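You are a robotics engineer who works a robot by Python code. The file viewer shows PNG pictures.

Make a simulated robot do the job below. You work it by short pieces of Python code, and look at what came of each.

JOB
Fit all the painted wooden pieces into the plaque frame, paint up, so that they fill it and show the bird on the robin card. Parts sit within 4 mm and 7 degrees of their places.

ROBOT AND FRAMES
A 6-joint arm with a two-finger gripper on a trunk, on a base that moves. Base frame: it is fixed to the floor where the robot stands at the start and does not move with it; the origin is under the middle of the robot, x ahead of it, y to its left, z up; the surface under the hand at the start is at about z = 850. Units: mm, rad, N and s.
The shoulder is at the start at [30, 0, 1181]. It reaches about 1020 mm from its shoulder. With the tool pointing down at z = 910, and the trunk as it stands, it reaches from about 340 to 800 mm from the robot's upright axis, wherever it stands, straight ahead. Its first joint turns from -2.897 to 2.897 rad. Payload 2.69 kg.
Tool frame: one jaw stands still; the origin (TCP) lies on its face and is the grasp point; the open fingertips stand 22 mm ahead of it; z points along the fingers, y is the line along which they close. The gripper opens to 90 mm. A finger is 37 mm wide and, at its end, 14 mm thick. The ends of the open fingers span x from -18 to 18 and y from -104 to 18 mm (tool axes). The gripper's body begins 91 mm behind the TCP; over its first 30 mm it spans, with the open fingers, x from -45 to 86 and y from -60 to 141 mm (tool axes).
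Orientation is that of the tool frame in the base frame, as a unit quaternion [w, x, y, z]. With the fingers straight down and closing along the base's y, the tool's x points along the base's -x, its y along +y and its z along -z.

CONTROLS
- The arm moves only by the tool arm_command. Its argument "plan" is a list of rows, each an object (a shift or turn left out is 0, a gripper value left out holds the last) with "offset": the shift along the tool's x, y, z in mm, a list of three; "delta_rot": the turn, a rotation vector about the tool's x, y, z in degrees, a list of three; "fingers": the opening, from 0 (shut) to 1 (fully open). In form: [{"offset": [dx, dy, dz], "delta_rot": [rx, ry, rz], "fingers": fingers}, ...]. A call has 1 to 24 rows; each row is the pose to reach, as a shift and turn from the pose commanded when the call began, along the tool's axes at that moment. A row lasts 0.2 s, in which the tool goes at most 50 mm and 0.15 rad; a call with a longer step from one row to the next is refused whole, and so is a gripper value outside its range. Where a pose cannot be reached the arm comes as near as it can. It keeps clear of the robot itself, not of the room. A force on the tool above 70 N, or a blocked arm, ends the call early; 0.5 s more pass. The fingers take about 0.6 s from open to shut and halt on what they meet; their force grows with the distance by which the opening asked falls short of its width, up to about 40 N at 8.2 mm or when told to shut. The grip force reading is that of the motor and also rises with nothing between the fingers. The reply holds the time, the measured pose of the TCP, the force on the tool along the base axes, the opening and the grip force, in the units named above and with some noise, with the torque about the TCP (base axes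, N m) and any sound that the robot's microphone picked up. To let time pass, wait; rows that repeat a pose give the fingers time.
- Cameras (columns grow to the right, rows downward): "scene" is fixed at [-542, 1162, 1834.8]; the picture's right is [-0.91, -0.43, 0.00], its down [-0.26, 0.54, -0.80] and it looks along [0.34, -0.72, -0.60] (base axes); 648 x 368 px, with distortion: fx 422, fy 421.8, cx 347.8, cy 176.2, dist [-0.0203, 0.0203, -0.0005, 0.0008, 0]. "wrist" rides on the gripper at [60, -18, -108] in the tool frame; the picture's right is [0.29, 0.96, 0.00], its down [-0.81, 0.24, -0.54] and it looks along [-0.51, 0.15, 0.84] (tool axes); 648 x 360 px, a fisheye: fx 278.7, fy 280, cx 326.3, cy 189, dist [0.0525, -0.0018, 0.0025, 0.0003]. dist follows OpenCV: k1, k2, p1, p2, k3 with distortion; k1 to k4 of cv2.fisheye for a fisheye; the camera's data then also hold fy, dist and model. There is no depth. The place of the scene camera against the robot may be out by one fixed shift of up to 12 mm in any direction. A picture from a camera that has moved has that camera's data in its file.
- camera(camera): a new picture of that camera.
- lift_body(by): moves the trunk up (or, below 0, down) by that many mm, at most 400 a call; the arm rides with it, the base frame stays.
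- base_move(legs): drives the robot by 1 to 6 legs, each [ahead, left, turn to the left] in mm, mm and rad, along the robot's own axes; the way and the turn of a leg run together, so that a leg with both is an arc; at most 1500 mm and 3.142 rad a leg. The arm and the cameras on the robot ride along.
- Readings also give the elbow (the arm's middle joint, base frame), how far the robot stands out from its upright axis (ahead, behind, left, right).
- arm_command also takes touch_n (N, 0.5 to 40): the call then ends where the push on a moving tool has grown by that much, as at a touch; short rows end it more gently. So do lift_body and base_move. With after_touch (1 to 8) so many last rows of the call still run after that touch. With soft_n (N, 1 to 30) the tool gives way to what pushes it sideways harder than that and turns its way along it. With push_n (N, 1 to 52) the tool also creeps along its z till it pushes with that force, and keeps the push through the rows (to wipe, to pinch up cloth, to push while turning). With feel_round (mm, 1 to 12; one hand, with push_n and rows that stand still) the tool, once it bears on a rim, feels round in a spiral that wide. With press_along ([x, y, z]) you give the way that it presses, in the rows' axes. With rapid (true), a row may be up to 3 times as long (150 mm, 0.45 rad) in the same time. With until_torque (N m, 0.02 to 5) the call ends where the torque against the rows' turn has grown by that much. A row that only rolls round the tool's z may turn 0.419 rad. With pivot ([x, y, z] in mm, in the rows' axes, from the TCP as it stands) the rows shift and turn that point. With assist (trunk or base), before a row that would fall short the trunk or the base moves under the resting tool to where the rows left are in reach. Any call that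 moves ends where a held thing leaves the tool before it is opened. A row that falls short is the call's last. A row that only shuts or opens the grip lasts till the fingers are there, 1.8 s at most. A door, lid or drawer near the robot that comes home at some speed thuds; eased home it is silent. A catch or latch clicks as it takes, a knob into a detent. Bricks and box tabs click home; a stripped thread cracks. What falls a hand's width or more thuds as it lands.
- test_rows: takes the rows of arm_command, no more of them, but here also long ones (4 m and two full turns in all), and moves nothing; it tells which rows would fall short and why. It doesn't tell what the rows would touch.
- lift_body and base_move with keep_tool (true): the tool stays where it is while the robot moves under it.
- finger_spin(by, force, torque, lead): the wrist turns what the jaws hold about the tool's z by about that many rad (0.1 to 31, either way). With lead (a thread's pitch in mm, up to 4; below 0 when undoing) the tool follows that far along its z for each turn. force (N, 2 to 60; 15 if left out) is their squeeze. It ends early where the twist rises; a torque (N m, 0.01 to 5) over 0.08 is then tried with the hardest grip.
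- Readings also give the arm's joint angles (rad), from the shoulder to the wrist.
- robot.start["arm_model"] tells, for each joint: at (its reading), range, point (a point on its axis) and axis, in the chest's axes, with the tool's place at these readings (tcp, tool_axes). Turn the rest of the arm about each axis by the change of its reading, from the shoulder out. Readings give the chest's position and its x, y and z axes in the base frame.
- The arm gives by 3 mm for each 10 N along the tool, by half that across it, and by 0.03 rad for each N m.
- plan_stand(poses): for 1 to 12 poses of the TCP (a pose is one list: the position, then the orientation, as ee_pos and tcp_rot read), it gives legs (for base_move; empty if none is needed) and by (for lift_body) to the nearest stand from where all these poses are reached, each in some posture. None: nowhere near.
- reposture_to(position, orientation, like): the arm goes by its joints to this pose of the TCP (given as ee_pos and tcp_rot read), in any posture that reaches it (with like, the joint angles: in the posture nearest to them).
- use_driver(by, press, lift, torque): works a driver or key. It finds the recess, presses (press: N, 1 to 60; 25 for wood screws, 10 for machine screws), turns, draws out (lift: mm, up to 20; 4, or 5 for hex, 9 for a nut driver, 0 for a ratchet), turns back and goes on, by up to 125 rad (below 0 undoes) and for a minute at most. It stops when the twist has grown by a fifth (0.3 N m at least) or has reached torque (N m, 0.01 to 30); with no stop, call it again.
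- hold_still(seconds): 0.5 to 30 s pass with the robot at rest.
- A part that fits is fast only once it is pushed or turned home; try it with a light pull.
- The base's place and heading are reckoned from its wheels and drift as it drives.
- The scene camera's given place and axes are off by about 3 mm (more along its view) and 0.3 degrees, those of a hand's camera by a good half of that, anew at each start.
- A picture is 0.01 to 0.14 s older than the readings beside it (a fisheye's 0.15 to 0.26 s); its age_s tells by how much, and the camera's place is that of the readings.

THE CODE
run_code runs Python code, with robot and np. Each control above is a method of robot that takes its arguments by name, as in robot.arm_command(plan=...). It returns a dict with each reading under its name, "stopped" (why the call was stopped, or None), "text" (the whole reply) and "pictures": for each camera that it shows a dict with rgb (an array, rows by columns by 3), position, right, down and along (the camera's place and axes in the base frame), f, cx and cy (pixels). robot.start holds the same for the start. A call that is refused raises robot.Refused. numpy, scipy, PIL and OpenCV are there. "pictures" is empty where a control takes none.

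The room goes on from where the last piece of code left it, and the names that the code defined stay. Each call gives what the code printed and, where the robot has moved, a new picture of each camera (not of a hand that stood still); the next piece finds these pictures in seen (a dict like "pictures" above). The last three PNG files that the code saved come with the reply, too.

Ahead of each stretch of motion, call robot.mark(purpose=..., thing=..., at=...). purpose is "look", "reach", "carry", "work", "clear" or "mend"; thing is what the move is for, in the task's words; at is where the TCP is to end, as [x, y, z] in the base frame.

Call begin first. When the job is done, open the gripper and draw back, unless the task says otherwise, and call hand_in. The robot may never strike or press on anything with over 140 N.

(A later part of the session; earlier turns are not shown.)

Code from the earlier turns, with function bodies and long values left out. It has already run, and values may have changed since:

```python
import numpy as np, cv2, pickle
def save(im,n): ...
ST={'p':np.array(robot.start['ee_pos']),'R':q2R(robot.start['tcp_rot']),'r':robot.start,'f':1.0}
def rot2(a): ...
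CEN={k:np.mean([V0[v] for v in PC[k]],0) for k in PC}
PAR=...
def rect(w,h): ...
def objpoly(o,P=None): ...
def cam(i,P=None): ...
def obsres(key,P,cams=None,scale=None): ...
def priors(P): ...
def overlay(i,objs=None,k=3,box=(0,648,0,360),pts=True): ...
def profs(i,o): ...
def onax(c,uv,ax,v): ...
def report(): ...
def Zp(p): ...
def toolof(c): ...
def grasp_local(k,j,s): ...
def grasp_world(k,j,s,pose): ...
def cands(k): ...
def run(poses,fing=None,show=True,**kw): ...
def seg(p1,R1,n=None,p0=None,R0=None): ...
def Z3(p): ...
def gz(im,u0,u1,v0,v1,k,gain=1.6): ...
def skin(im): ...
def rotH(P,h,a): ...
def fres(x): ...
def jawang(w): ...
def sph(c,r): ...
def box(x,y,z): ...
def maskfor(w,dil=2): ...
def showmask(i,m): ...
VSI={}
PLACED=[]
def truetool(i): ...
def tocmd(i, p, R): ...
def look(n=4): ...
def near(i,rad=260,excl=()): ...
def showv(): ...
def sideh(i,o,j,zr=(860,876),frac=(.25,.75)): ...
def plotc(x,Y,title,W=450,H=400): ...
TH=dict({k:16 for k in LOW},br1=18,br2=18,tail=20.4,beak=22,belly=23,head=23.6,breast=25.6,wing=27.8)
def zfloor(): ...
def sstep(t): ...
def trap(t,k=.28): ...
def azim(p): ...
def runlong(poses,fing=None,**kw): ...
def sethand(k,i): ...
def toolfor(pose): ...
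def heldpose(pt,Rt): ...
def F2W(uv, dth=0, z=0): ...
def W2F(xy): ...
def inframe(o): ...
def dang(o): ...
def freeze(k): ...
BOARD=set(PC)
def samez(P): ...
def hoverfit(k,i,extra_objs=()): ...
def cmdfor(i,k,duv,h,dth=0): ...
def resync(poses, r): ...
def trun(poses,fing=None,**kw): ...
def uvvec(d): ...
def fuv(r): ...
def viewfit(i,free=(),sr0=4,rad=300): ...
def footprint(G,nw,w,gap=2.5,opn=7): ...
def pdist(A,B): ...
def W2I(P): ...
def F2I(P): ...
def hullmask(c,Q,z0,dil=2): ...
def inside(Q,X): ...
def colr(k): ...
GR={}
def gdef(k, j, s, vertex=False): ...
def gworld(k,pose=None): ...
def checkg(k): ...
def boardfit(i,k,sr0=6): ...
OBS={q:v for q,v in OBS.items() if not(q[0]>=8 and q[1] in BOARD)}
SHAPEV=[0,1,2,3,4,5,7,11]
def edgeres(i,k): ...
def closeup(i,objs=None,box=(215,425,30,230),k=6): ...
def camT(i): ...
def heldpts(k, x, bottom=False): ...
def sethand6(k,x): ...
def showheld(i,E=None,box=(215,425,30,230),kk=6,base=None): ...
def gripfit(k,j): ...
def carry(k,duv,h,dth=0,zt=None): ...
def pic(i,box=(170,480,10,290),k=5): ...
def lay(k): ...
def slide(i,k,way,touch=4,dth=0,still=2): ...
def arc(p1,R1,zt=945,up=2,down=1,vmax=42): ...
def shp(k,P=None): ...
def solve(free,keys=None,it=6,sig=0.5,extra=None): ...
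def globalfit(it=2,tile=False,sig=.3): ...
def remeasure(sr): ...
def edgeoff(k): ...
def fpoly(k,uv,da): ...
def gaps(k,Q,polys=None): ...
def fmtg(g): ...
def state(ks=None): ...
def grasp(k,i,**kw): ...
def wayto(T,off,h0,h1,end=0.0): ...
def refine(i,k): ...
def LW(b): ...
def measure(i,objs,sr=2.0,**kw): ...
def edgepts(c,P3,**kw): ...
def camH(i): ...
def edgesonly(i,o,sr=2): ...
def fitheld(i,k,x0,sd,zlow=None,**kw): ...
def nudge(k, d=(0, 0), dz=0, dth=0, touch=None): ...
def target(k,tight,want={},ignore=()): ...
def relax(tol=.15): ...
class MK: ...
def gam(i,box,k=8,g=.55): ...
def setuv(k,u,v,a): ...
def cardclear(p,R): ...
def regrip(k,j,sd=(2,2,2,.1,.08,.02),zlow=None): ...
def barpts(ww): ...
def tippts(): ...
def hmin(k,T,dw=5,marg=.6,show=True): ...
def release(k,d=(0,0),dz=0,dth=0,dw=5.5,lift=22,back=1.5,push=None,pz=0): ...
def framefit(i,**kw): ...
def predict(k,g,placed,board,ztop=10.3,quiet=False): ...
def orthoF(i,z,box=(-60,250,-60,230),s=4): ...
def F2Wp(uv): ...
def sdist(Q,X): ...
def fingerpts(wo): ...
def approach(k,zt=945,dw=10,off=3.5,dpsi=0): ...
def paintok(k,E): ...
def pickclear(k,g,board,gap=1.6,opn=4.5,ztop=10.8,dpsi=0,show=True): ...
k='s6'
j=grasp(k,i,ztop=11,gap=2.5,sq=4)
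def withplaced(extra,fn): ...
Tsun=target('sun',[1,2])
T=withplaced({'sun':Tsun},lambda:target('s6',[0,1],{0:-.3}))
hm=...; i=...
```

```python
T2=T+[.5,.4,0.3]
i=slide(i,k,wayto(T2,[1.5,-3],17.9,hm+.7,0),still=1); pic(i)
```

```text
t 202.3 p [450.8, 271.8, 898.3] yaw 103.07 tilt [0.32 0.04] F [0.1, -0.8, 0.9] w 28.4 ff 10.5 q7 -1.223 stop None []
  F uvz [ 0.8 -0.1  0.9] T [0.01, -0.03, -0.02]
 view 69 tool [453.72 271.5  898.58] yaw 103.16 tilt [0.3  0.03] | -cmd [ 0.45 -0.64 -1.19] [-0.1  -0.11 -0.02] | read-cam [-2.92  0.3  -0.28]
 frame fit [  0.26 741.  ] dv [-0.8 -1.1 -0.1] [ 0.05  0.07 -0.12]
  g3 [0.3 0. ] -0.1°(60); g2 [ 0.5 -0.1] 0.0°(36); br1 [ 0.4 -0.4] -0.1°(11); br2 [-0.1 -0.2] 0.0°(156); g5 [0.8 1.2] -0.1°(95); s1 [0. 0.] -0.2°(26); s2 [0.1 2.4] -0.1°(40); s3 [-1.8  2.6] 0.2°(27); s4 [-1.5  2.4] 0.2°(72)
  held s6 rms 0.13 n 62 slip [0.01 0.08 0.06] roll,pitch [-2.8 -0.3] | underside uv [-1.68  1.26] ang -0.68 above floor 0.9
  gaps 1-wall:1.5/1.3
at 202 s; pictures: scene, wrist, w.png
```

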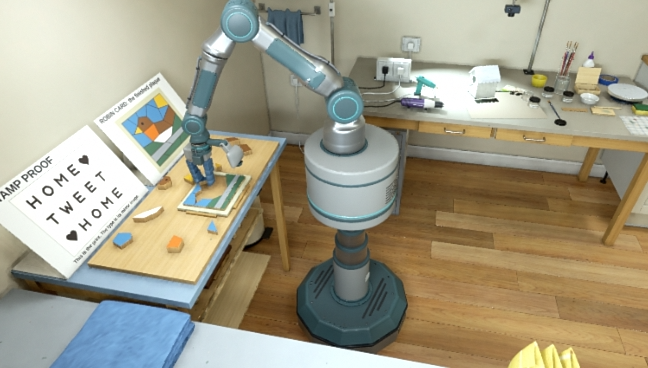

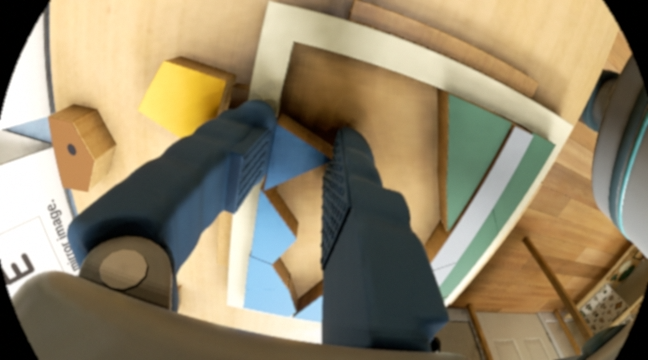

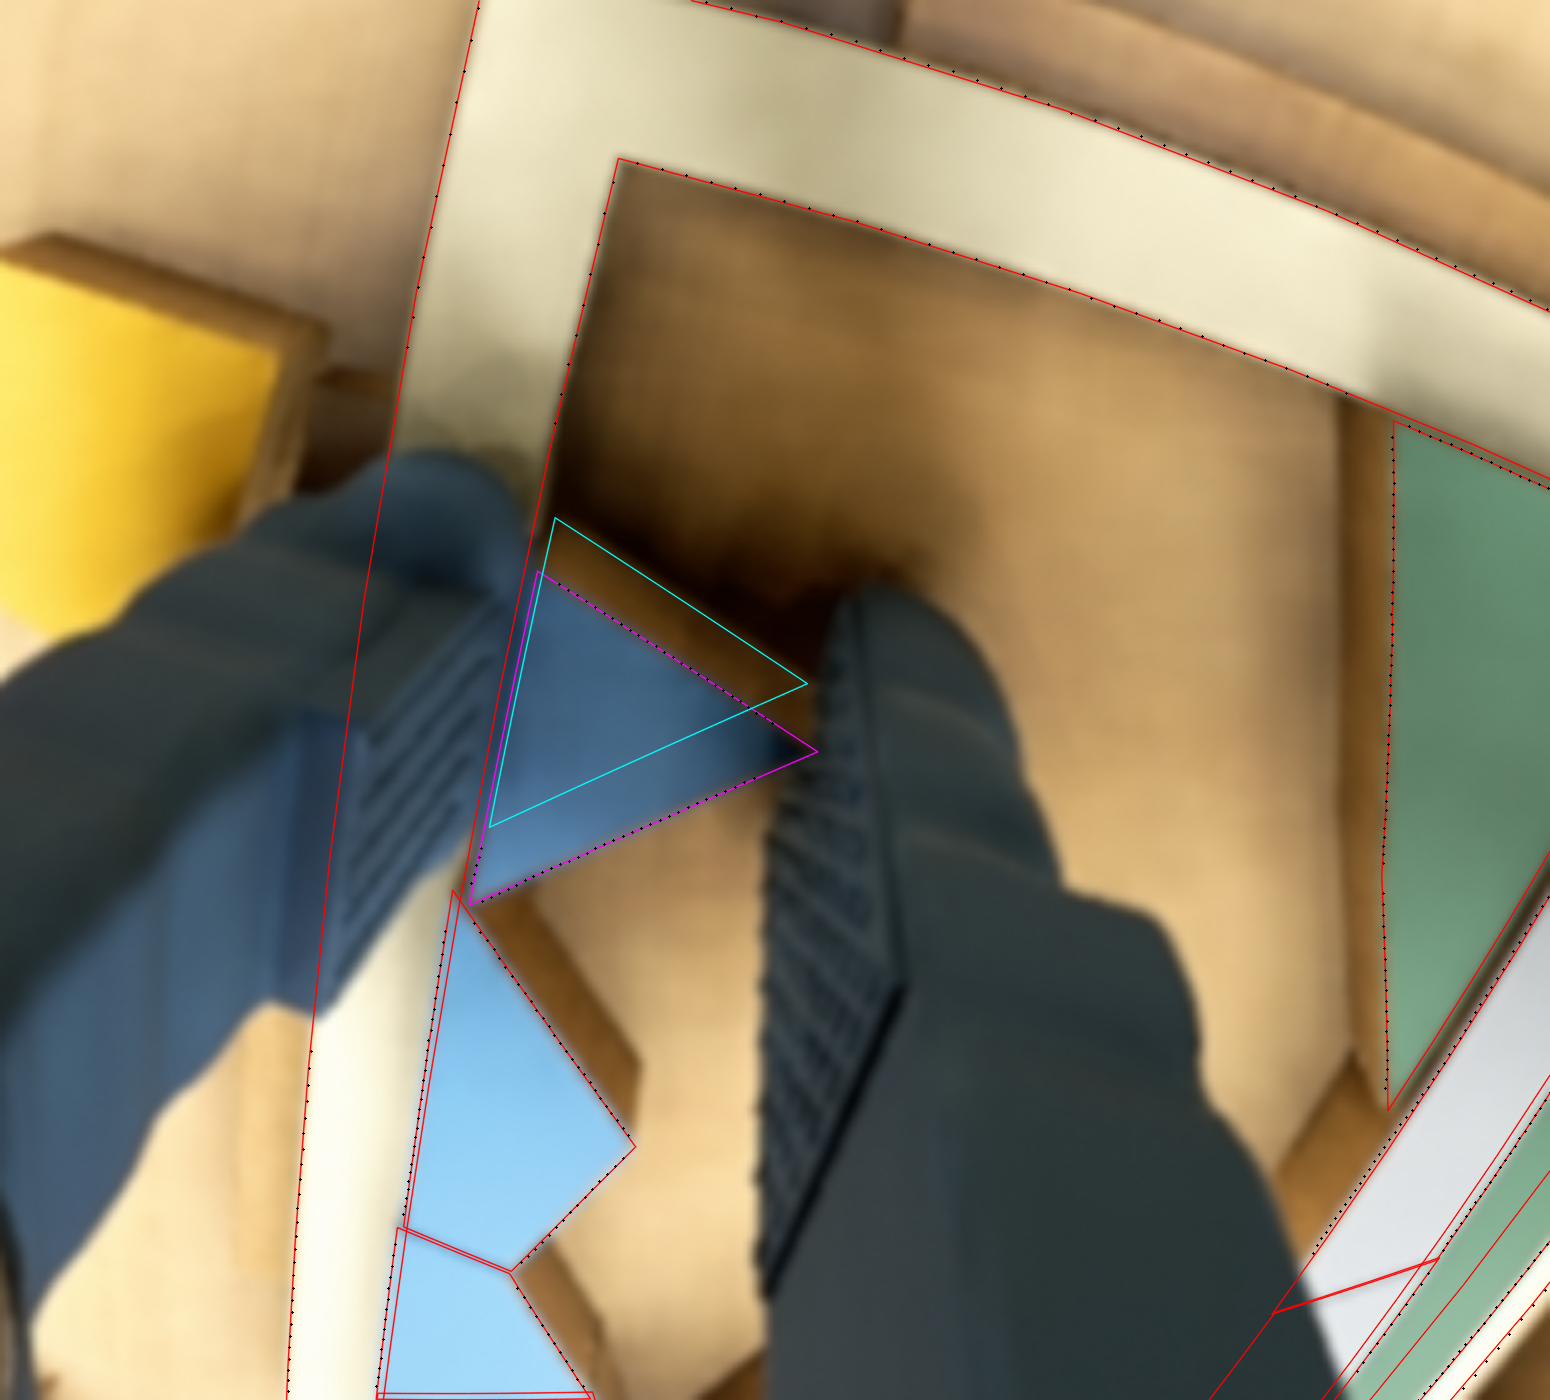

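```python
i=nudge(k,(2.3,1.6),dz=1.2); pic(i)
```

```text
t 203.0 p [453.8, 269.7, 899.9] yaw 103.07 tilt [0.23 0.11] F [0.1, 0.1, -0.5] w 28.4 ff 10.2 q7 -1.232 stop None []
  F uvz [-0.07  0.12 -0.5 ] T [0.0, -0.03, -0.03]
 view 70 tool [455.03 268.06 900.04] yaw 103.13 tilt [0.34 0.01] | -cmd [-0.35 -2.23 -0.94] [-0.13 -0.15 -0.05] | read-cam [-1.23  1.64 -0.14]
 frame fit [  0.25 733.  ] dv [-0.2  0.5 -1. ] [ 0.06  0.1  -0.07]
  g3 [0.3 0. ] -0.1°(60); g2 [ 0.5 -0.1] 0.0°(35); br1 [ 0.4 -0.4] -0.1°(10); br2 [-0.1 -0.2] 0.0°(154); g5 [0.8 1.2] -0.1°(93); s1 [0. 0.] -0.2°(25); s2 [0.1 2.4] -0.1°(40); s3 [-1.7  2.6] 0.2°(27); s4 [-1.4  2.4] 0.3°(73)
  held s6 rms 0.15 n 64 slip [ 0.05 -0.05 -0.05] roll,pitch [-2.5 -0.7] | underside uv [0.43 2.51] ang -0.60 above floor 1.4
  gaps 1-wall:0.2/0.1
at 203 s; pictures: scene, wrist, w.png
```

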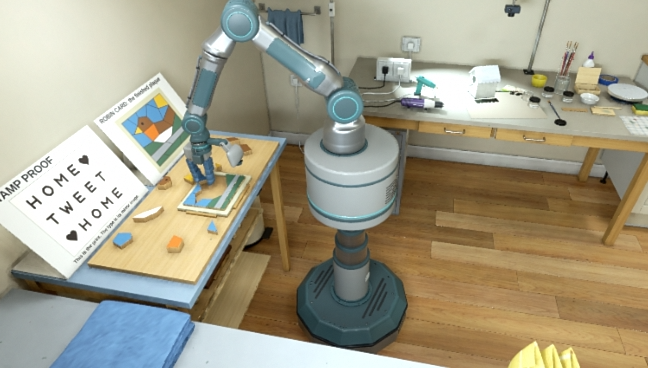

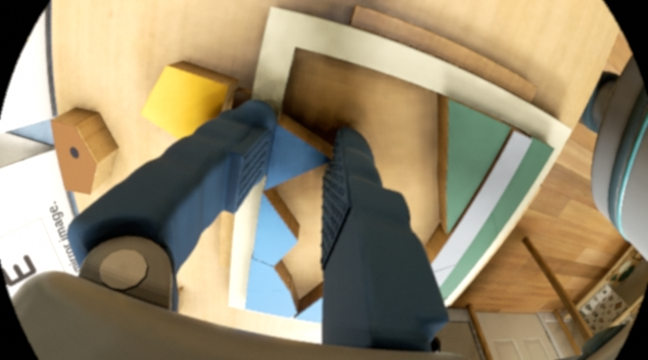

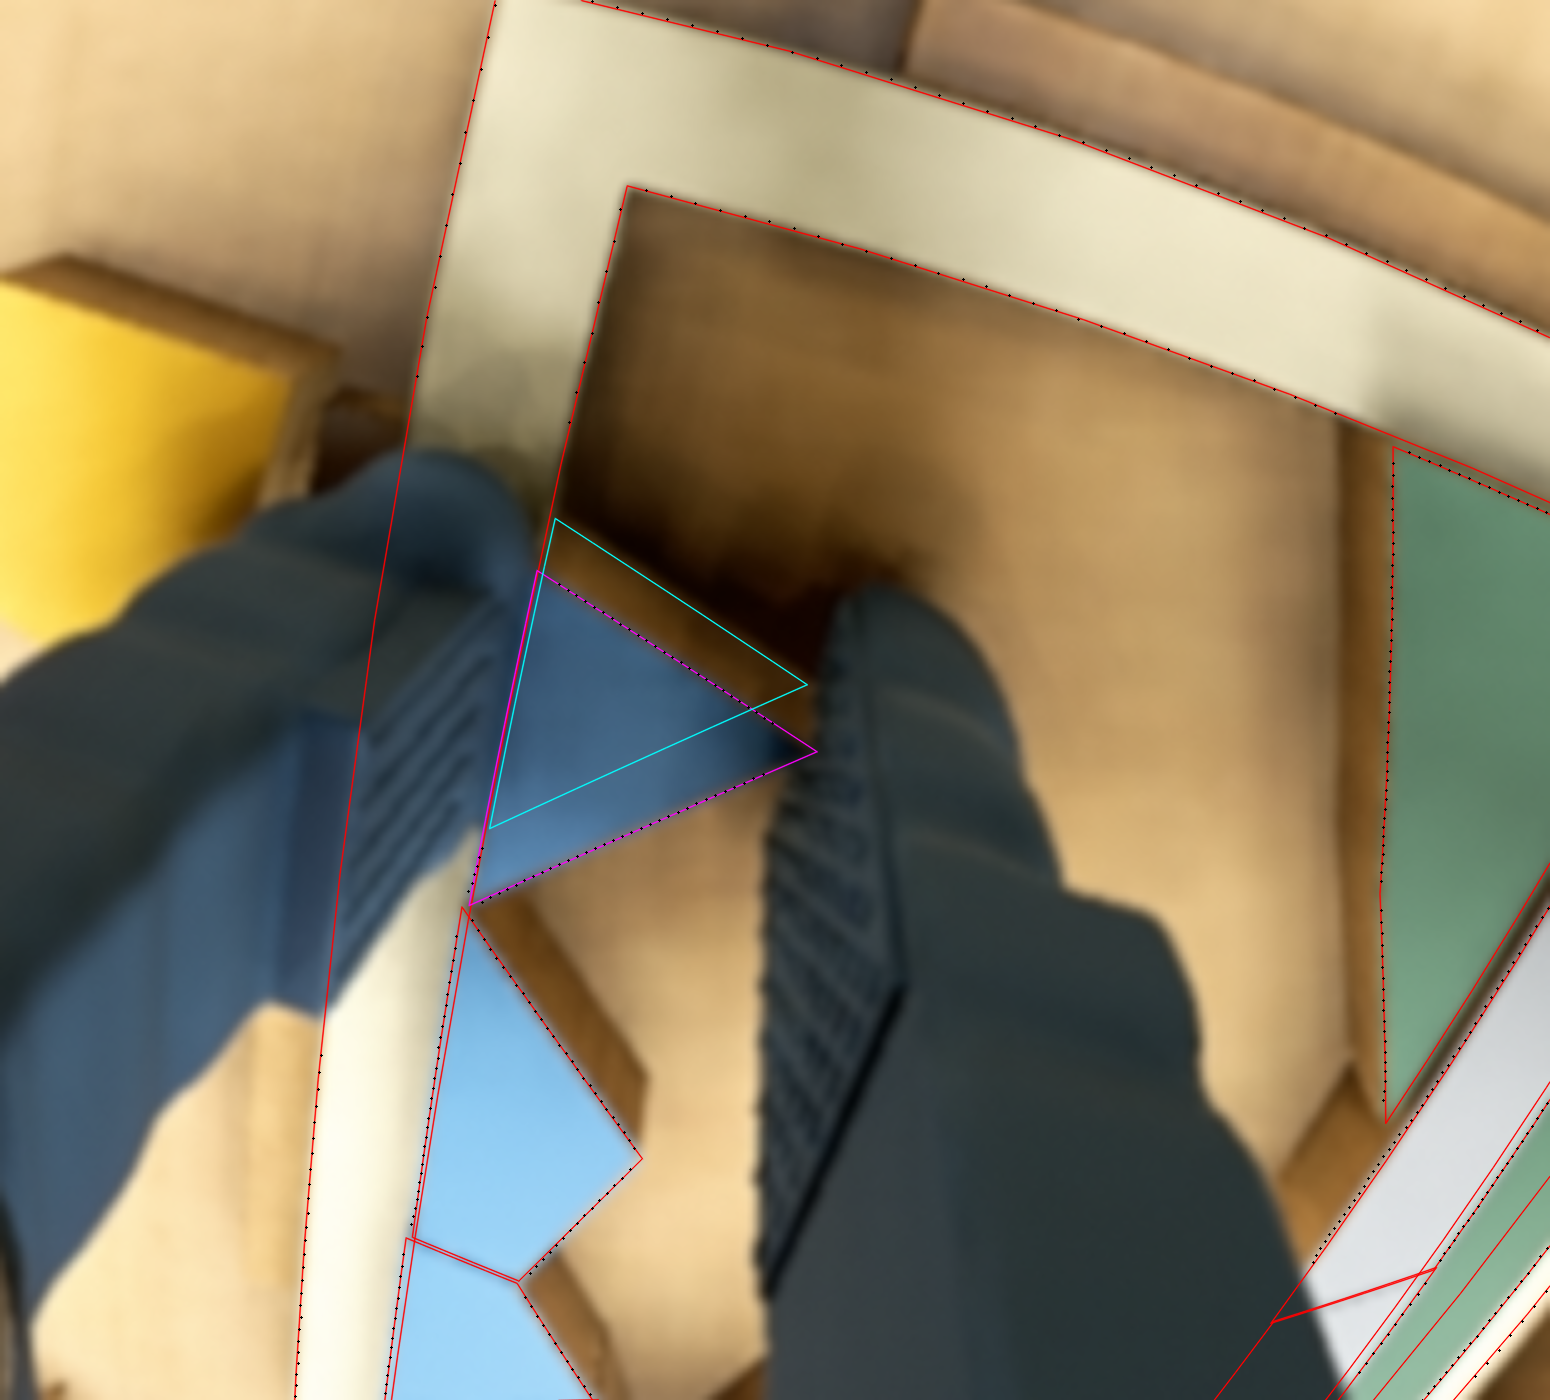

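```python
i=release(k,dw=4.5); pic(i); state(['s4','s6'])
B=BOARD
for g,dp in[((0,19),0),((0,20),0),((0,21),3),((0,22),6),((0,24),7),((0,22),-5)]: pickclear('sun',g,B,gap=1.8,opn=3.2,dpsi=dp)
predict('sun',(0,20),PLACED,BOARD)
```

```text
t 204.9 p [453.5, 268.6, 922.8] yaw 103.07 tilt [0.32 0.04] F [0.5, -1.0, 0.5] w 32.4 ff 0.1 q7 -1.23 stop None []
 view 71 tool [455.44 267.52 923.84] yaw 103.07 tilt [ 0.26 -0.03] | -cmd [ 1.52 -2.43  0.87] [-0.16 -0.07 -0.11] | read-cam [-1.94  1.08 -1.04]
 frame fit [  0.27 755.  ] dv [-0.8  0.7 -1.9] [ 0.04 -0.02 -0.03]
  g3 [0.3 0. ] -0.1°(54); g2 [ 0.5 -0.1] 0.0°(33); br1 [ 0.4 -0.4] -0.1°(9); br2 [-0.1 -0.2] 0.0°(136); g5 [0.7 1.1] -0.1°(85); s1 [0. 0.] -0.2°(23); s2 [0.1 2.4] -0.1°(38); s3 [-1.8  2.6] 0.2°(27); s4 [-1.5  2.4] 0.4°(68); s6 [2.  2.9] -0.5°(83)
 frame fit [  0.27 756.  ] dv [-0.7  0.6 -2.1] [ 0.06  0.03 -0.04]
  g3 [0.3 0. ] -0.1°(54); g2 [ 0.5 -0.1] 0.0°(33); br1 [ 0.4 -0.4] -0.1°(9); br2 [-0.1 -0.2] 0.0°(137); g5 [0.7 1.1] -0.1°(85); s1 [0. 0.] -0.2°(23); s2 [0.1 2.4] -0.1°(38); s3 [-1.8  2.6] 0.2°(27); s4 [-1.5  2.4] 0.4°(68); s6 [2.2 3. ] -0.3°(83)
   s4 [-1.5  2.4] 0.4° 2-wall:-0.2/0.5 3-s3:0.7/0.7
   s6 [2.2 3. ] -0.3° 1-wall:-0.3/-0.3
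sun (0, 19) 0 w 39.8 q7 37 moving [('rim', 1.8), ('farcleat', 10.0)] fixed [('farcleat', 14.4), ('rim', 25.4)]
sun (0, 20) 0 w 40.1 q7 37 moving [('rim', 0.8), ('farcleat', 10.0)] fixed [('farcleat', 13.5), ('rim', 24.5)]
sun (0, 21) 3 w 41.5 q7 34 moving [('rim', 2.7), ('farcleat', 13.3)] fixed [('farcleat', 12.4), ('rim', 23.5)]
sun (0, 22) 6 w 41.3 q7 31 moving [('rim', 4.8), ('farcleat', 13.6)] fixed [('farcleat', 11.3), ('rim', 22.4)]
sun (0, 24) 7 w 41.7 q7 30 moving [('rim', 3.9), ('farcleat', 13.5)] fixed [('farcleat', 9.4), ('rim', 20.4)]
sun (0, 22) -5 w 44.0 q7 42 moving [('rim', -6.1), ('farcleat', 9.7)] fixed [('farcleat', 13.2), ('rim', 24.2)]
sun    (0, 20)        w 40 | pick r 613 q7   37 fixed fo 27 moving fo -0 card 108 | place q7  -61 turn  -97 h moving 0.7 rim fixed -2.5 floor
at 205 s; pictures: scene, wrist, w.png
```

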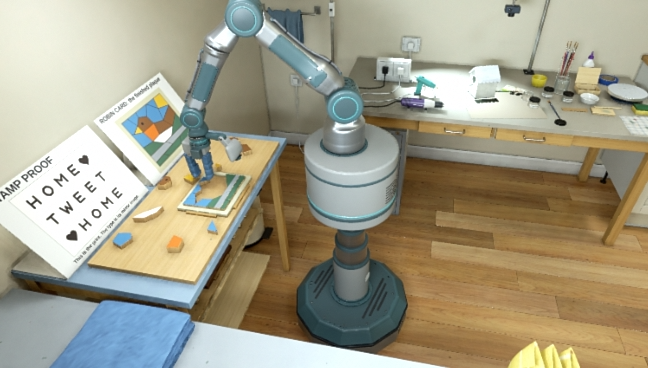

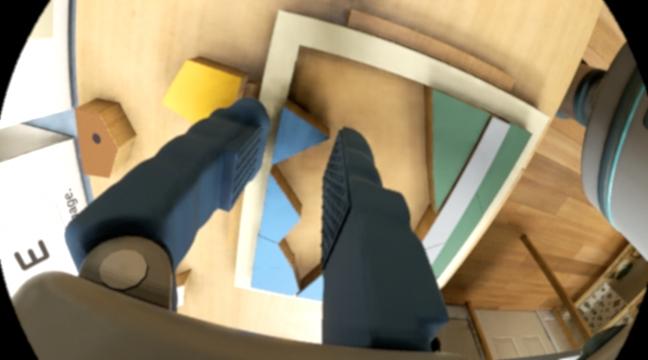

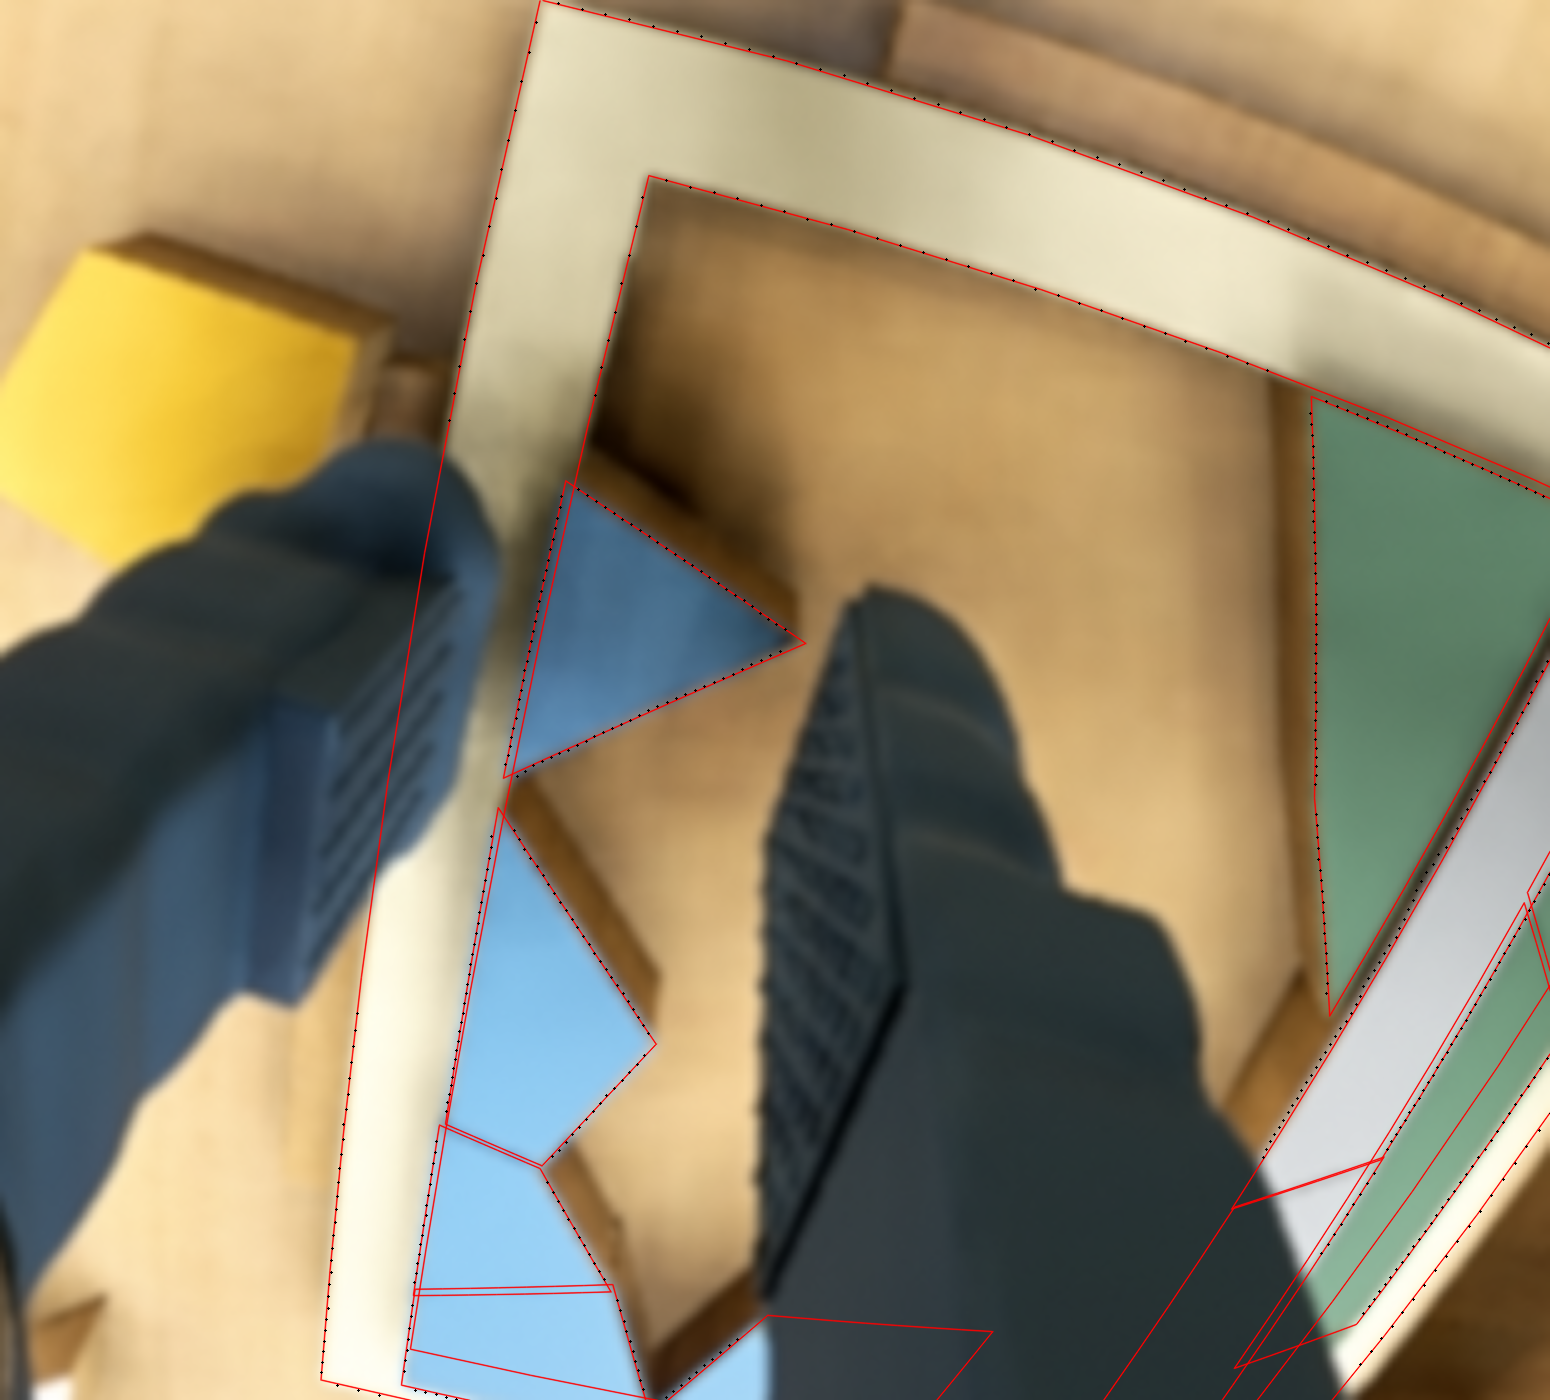

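```python
k='sun'; GR[k]=(0,19.5)
i=approach(k,dw=5.2,off=2,dpsi=1.5); refine(i,k)
def relframe(i):
    v=PAR['v%d'%i].copy(); pt0=truetool(i)[0]; VS_=VSI.get('v%d'%i)
    for sr in(3,1.5):
        measure(i,['fi','fo'],sr); e=solve(['v%d'%i],[q for q in OBS if q[0]==i and q[1] in('fi','fo')],it=3,sig=.4)
    pt1=truetool(i)[0]; im=overlay(i); PAR['v%d'%i]=v
    for o in('fi','fo'): OBS.pop((i,o),None)
    print(' frame-based minus board-based tool, uvz',(rot2(PAR['fr'][2]).T@(pt1-pt0)[:2]).round(2),(pt1-pt0)[2].round(2),e); return im
relframe(i); save(overlay(i,[k,'fo','fi','head','beak']),'w.png')
pickclear(k,GR[k],BOARD,gap=1.8,opn=ST['r']['width']-gworld(k)[3]-1.8,dpsi=1.5)
```

```text
t 209.7 p [536.0, 298.0, 920.4] yaw -6.07 tilt [0. 0.] F [-0.3, 0.1, -0.7] w 45.7 ff 0.0 q7 0.641 stop None []
 view 72 tool [535.76 298.74 919.78] yaw -6.07 tilt [-0.02 -0.02] | -cmd [-1.08 -0.68  1.04] [-0.02  0.02 -0.01] | read-cam [ 0.24 -0.74  0.62]
 fit [   0.29 2230.  ] sun pts 22 edge res mm {0: -0.13, 1: -1.16} moved [-0.05  0.06  0.07] dv [-0.5  0.7  0.1]
 in tool [[-21.2, -2.0, 36.8], [26.8, -0.6, 36.8], [16.3, -42.3, 37.0], [-16.9, -33.9, 36.9]]
 global [   0.23 8289.  ] fd [189.94 152.03 220.6  182.98] sun {0: -0.02, 1: -0.37} top 17.9 edge off [[0.1, -0.2], [0.1, 0.3], [0.2, -0.4], [-0.3, 0.6]]
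 frame-based minus board-based tool, uvz [0.89 0.01] -0.53 (np.float64(0.15119263031683913), 151)
sun (0, 19.5) 1.5 w 41.3 q7 35 moving [('rim', 2.4), ('farcleat', 14.4)] fixed [('farcleat', 13.9), ('rim', 24.9)]
at 210 s; pictures: scene, wrist, w.png
```

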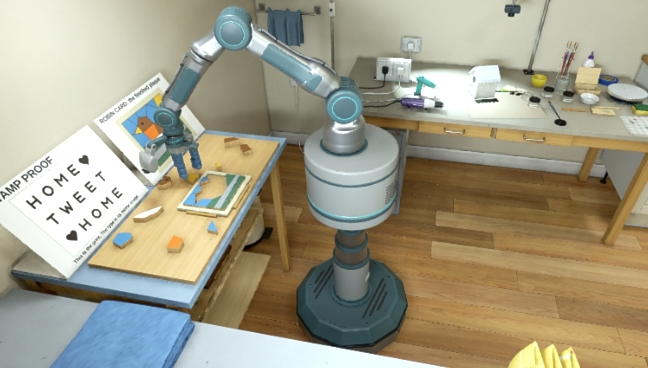

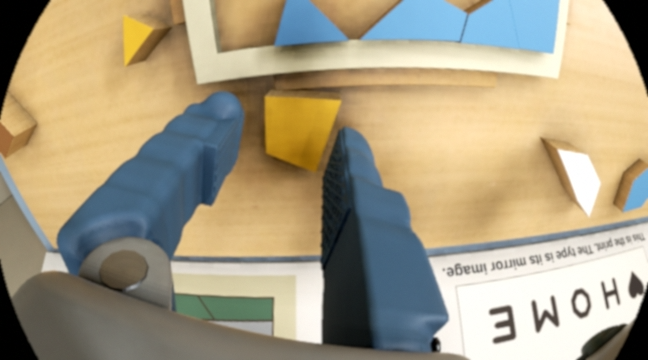

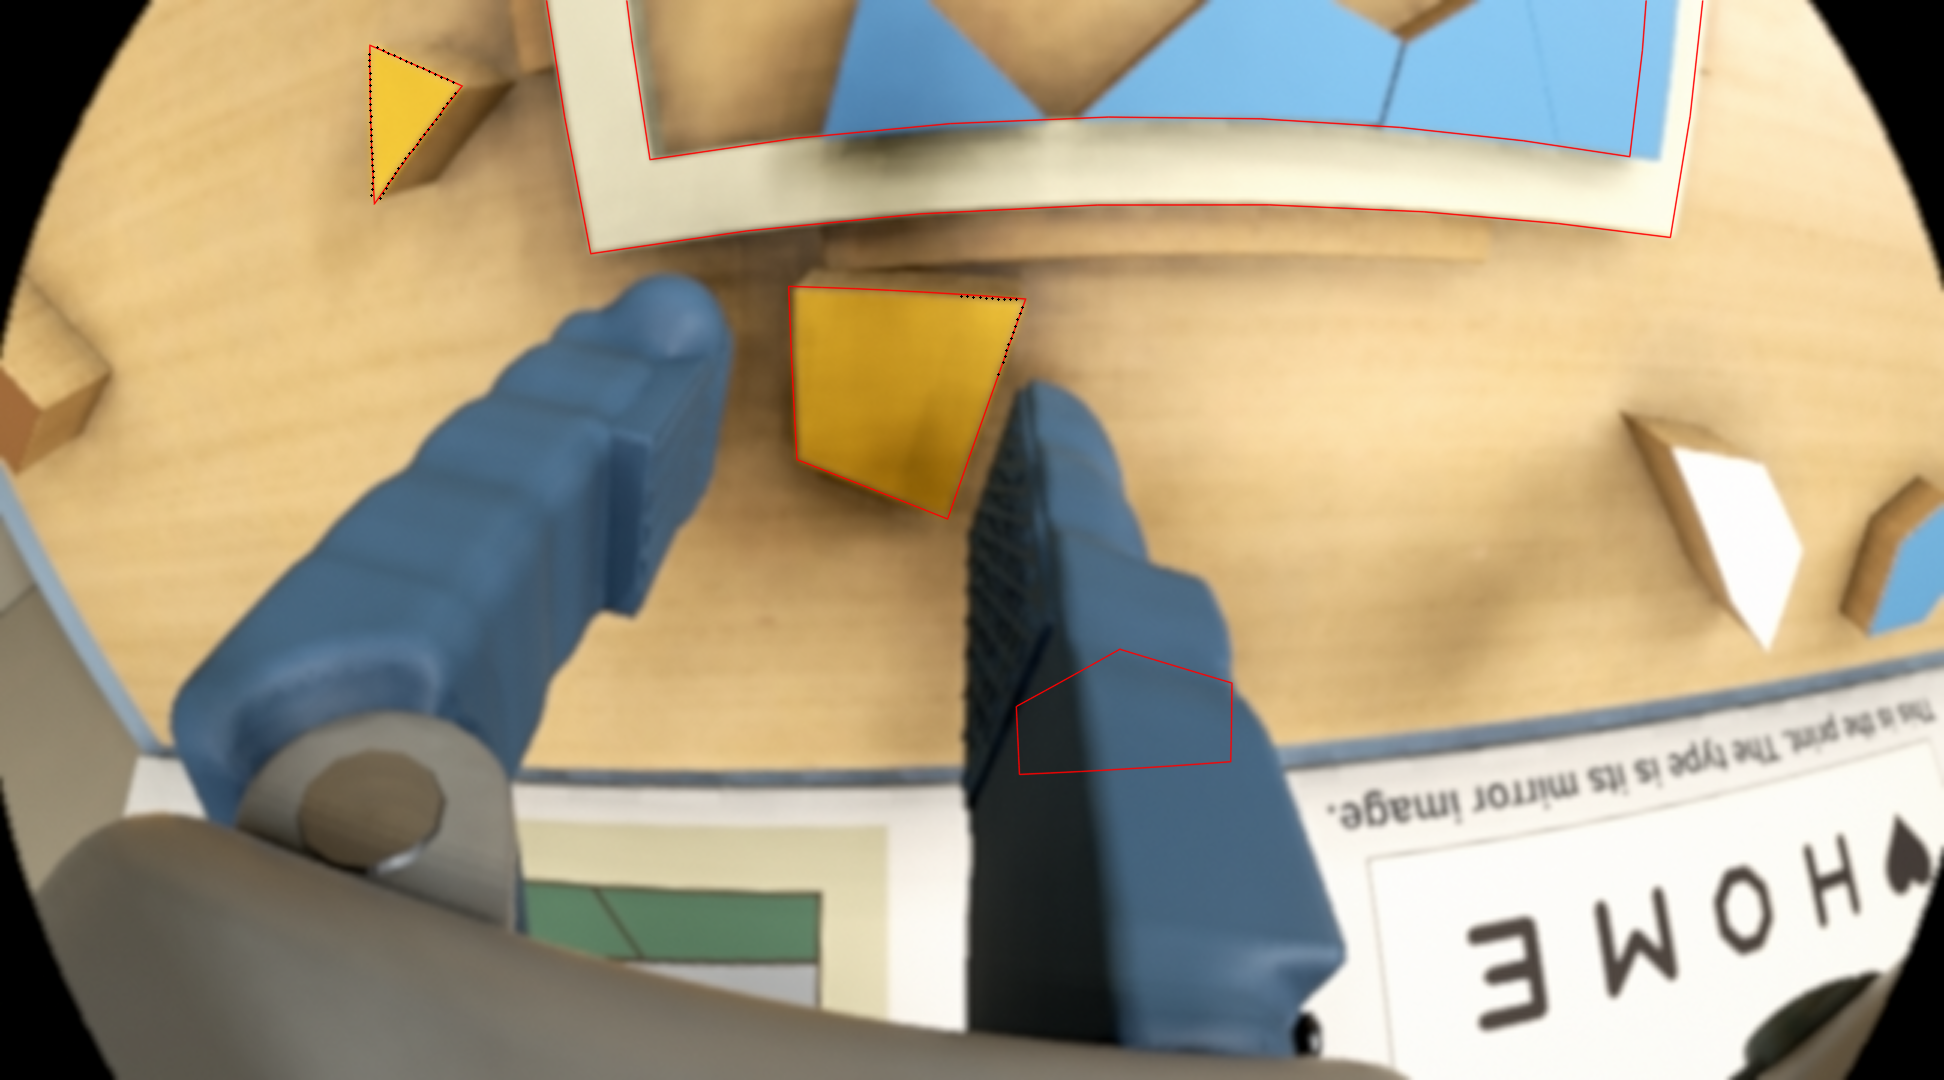

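```python
_pk3=paintok
def paintok(k,E):
    if k.split('@')[0] in('sun','beak'):
        r,g,b=E[:,4:7].T; return _pk3(k,E)|((g-b>.7*g)&(r-g<.32*r)&(g>50))
    return _pk3(k,E)
boardfit(i,k,3); SHAPEV.remove(i); refine(i,k); relframe(i); save(overlay(i,[k,'fo','fi'],k=7,box=(200,400,30,200)),'w.png')
print(((objpoly(k)-truetool(i)[0])@truetool(i)[1]).round(1).tolist())
pickclear(k,GR[k],BOARD,gap=1.8,opn=ST['r']['width']-gworld(k)[3]-1.8,dpsi=1.5)
```

```text
fit [   0.31 2328.  ] sun pts 120 edge res mm {0: -0.1, 1: -0.51, 2: -0.58, 3: 0.02} moved [-0.11  0.1   0.11] dv [-0.6  0.7  0.1]
 in tool [[-21.2, -1.9, 36.8], [25.9, -0.8, 36.8], [16.5, -42.3, 36.9], [-16.9, -33.9, 36.9]]
 global [   0.23 8388.  ] fd [189.92 152.03 220.58 182.98] sun {0: -0.02, 1: -0.08, 2: -0.1, 3: -0.02} top 17.8 edge off [[-0.2, -0.4], [0.0, -0.1], [-0.2, -0.6], [-0.4, 0.3]]
 frame-based minus board-based tool, uvz [0.71 0.15] -0.47 (np.float64(0.15281393657857567), 151)
[[-21.1, -2.1, 36.8], [25.5, -0.7, 36.8], [16.2, -41.5, 36.8], [-17.0, -33.6, 36.8]]
sun (0, 19.5) 1.5 w 40.5 q7 35 moving [('rim', 1.6), ('farcleat', 14.2)] fixed [('farcleat', 13.7), ('rim', 24.7)]
at 210 s; pictures: w.png
```

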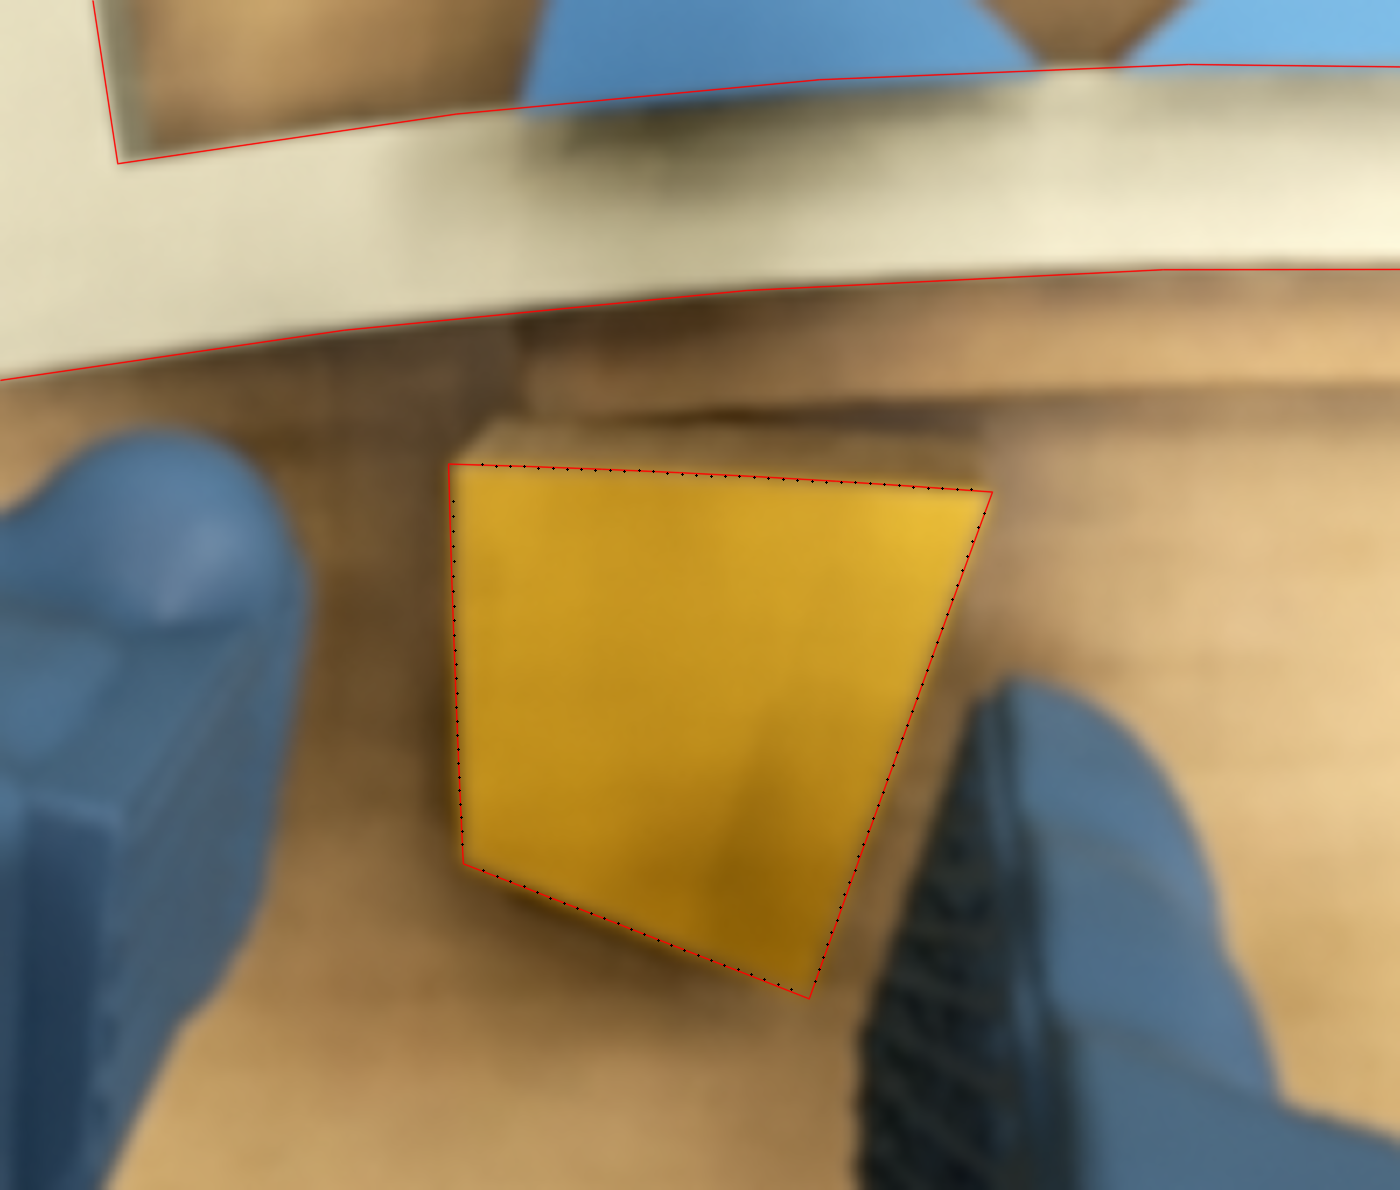

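```python
pickclear(k,GR[k],BOARD,gap=1.8,opn=ST['r']['width']-40.5-1.8,dpsi=2.5); print(gworld(k)[3])
j=grasp(k,i,ztop=10.8,gap=2.6,sq=4.2,dpsi=2.5)
```

```text
sun (0, 19.5) 2.5 w 40.5 q7 34 moving [('rim', 3.1), ('farcleat', 11.7)] fixed [('farcleat', 13.7), ('rim', 24.6)]
39.157866305371975
t 211.9 p [538.5, 299.3, 893.4] yaw -5.39 tilt [0.46 0.09] F [-0.2, 0.5, -0.1] w 36.8 ff 8.4 q7 0.628 stop None []
 view 73 tool [538.05 298.41 892.89] yaw -5.34 tilt [0.26 0.04] | -cmd [-0.6  -1.86  0.11] [-0.05 -0.21 -0.17] | read-cam [0.45 0.89 0.51]
 held [ 0.1 75. ] {0: 0.07, 1: 0.0, 2: 0.12, 3: 0.01} in tool [[-18.4, -0.7, 9.9], [28.2, 1.5, 9.7], [19.7, -39.4, 9.8], [-13.6, -32.1, 9.9]]
 grip: rms 0.10 n 83 t [  0.1  -12.39  -9.58] roll,pitch [-0.6  0.5] sd [0.16 0.07 0.37] [0.2 0.6 0.5] top z [9.9 9.5 9.1 9.5]
at 212 s; pictures: scene, wrist, w.png
```

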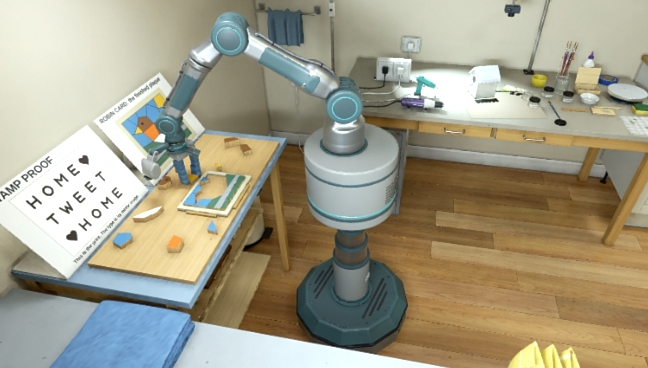

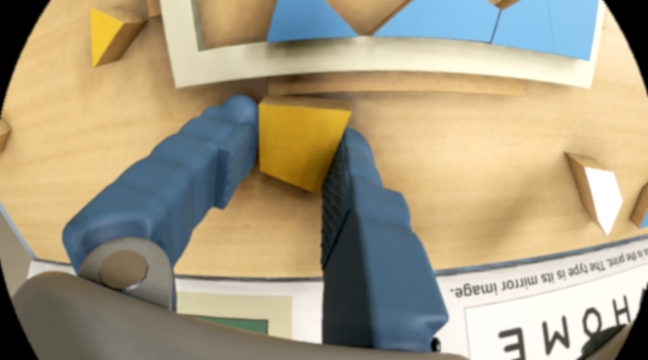

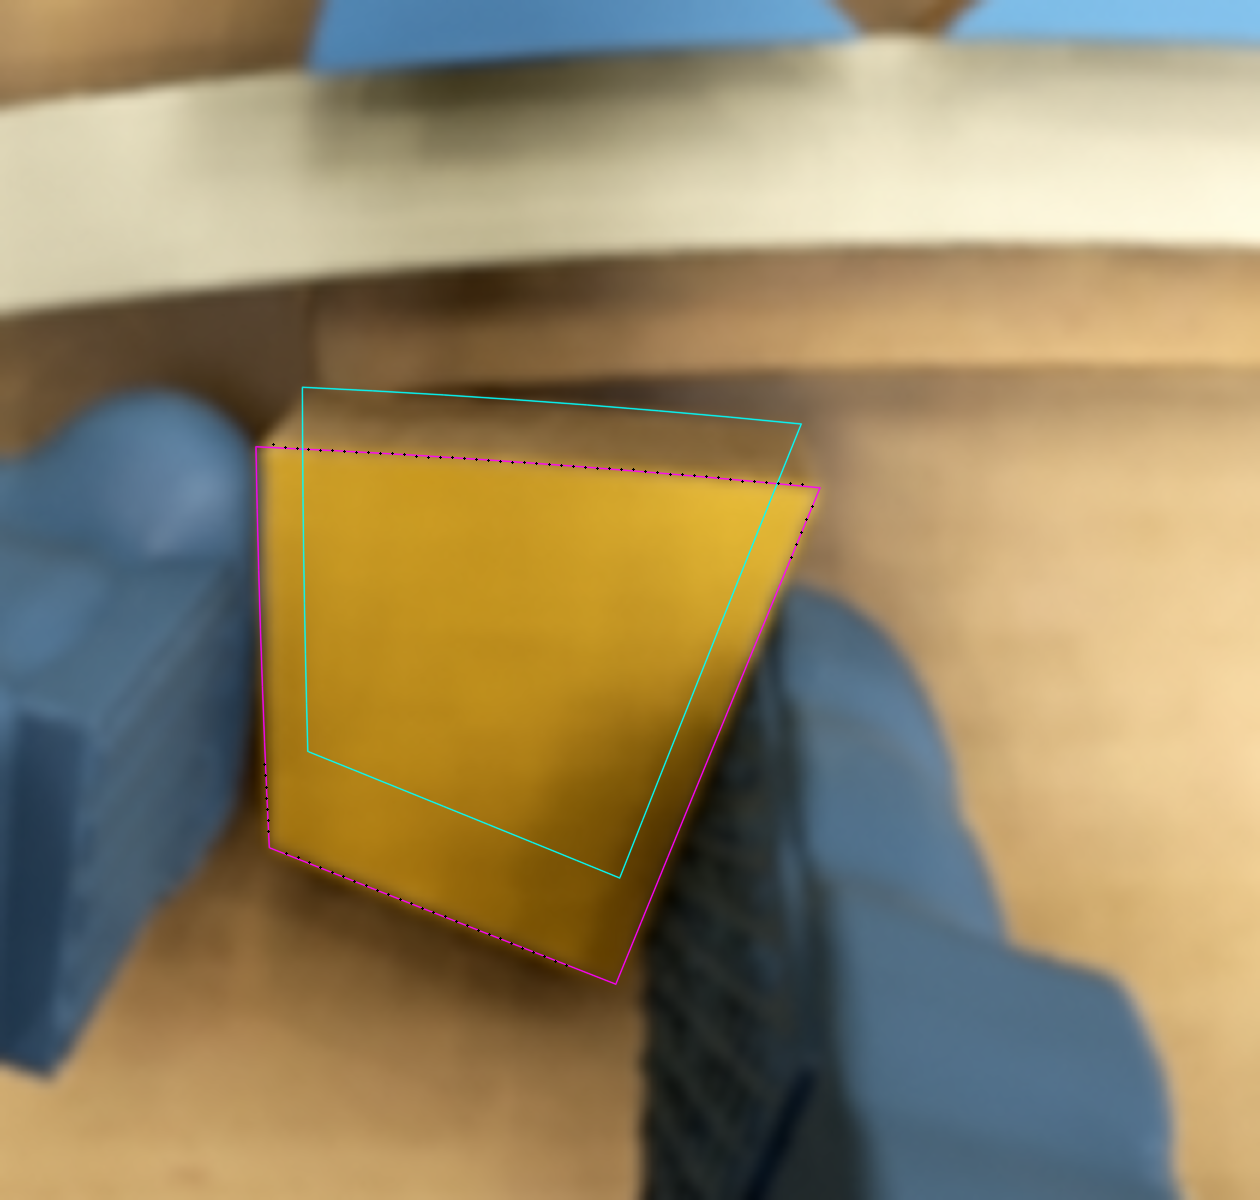

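```python
T=target(k,[1,2],ignore=['s6'])
i=carry(k,np.array([3.5,-1]),20,T[2]); pic(i)
T=target(k,[1,2],ignore=['s6']); print(fmtg(gaps(k,fpoly(k,T[:2],T[2])))); hm=hmin(k,T,marg=.5)
for p in[(3.8,-.5),(-.9,-.5),(-1.5,-2)]: hmin(k,np.r_[p,T[2]]); print(p,fmtg(gaps(k,fpoly(k,np.array(p),T[2]))))
```

```text
target sun [ 0.63  2.74 -0.35] 1-wall:0.2/-0.0 2-wall:-0.0/0.2 3-s6:-1.2/-1.2
t 216.4 p [450.6, 243.0, 918.4] yaw 91.94 tilt [0.08 0.08] F [0.8, -1.0, -0.2] w 36.8 ff 9.0 q7 -1.084 stop None []
 view 74 tool [452.17 242.15 919.02] yaw 91.95 tilt [-0.04  0.  ] | -cmd [ 0.47 -2.21  0.11] [ 0.    0.04 -0.34] | read-cam [-1.57  0.85 -0.62]
 frame fit [  0.25 614.  ] dv [-0.3 -0.3 -1. ] [ 0.02  0.05 -0.06]
  g1 [ 0.8 -0.1] -0.1°(5); g3 [0.3 0. ] -0.1°(56); g2 [ 0.5 -0.1] 0.0°(30); br1 [ 0.4 -0.4] -0.1°(10); br2 [-0.1 -0.2] 0.0°(129); g5 [0.9 1.1] -0.1°(84); s2 [0.1 2.4] -0.1°(33); s3 [-1.8  2.6] 0.2°(23); s4 [-1.4  2.3] 0.4°(57); s6 [2.3 2.8] -0.3°(36)
  held sun rms 0.26 n 51 slip [ 0.05  0.19 -0.13] roll,pitch [-0.6  1.3] | underside uv [ 6.13 -1.68] ang -0.74 above floor 18.7
  gaps 1-wall:-5.2/-5.7 2-wall:4.6/4.5 3-s6:5.5/5.3
 target sun [ 0.63  2.74 -0.35] 1-wall:0.2/-0.0 2-wall:-0.0/0.2 3-s6:-1.3/-1.3
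1-wall:0.2/-0.0 2-wall:-0.0/0.2 3-s6:-1.3/-1.3
 hmin moving 0.8 (rim) fixed -2.5 (floor)
 hmin moving 0.8 (rim) fixed -2.5 (floor)
(3.8, -0.5) 1-wall:-3.0/-3.2 2-wall:3.2/3.4 3-s6:2.8/2.8
 hmin moving 0.8 (rim) fixed -2.5 (floor)
(-0.9, -0.5) 1-wall:1.7/1.5 2-wall:3.2/3.4 3-s6:-1.6/-1.6
 hmin moving 4.0 (s6) fixed -2.5 (floor)
(-1.5, -2) 1-wall:2.3/2.1 2-wall:4.7/4.9 3-s6:-1.6/-1.6
at 216 s; pictures: scene, wrist, w.png
```

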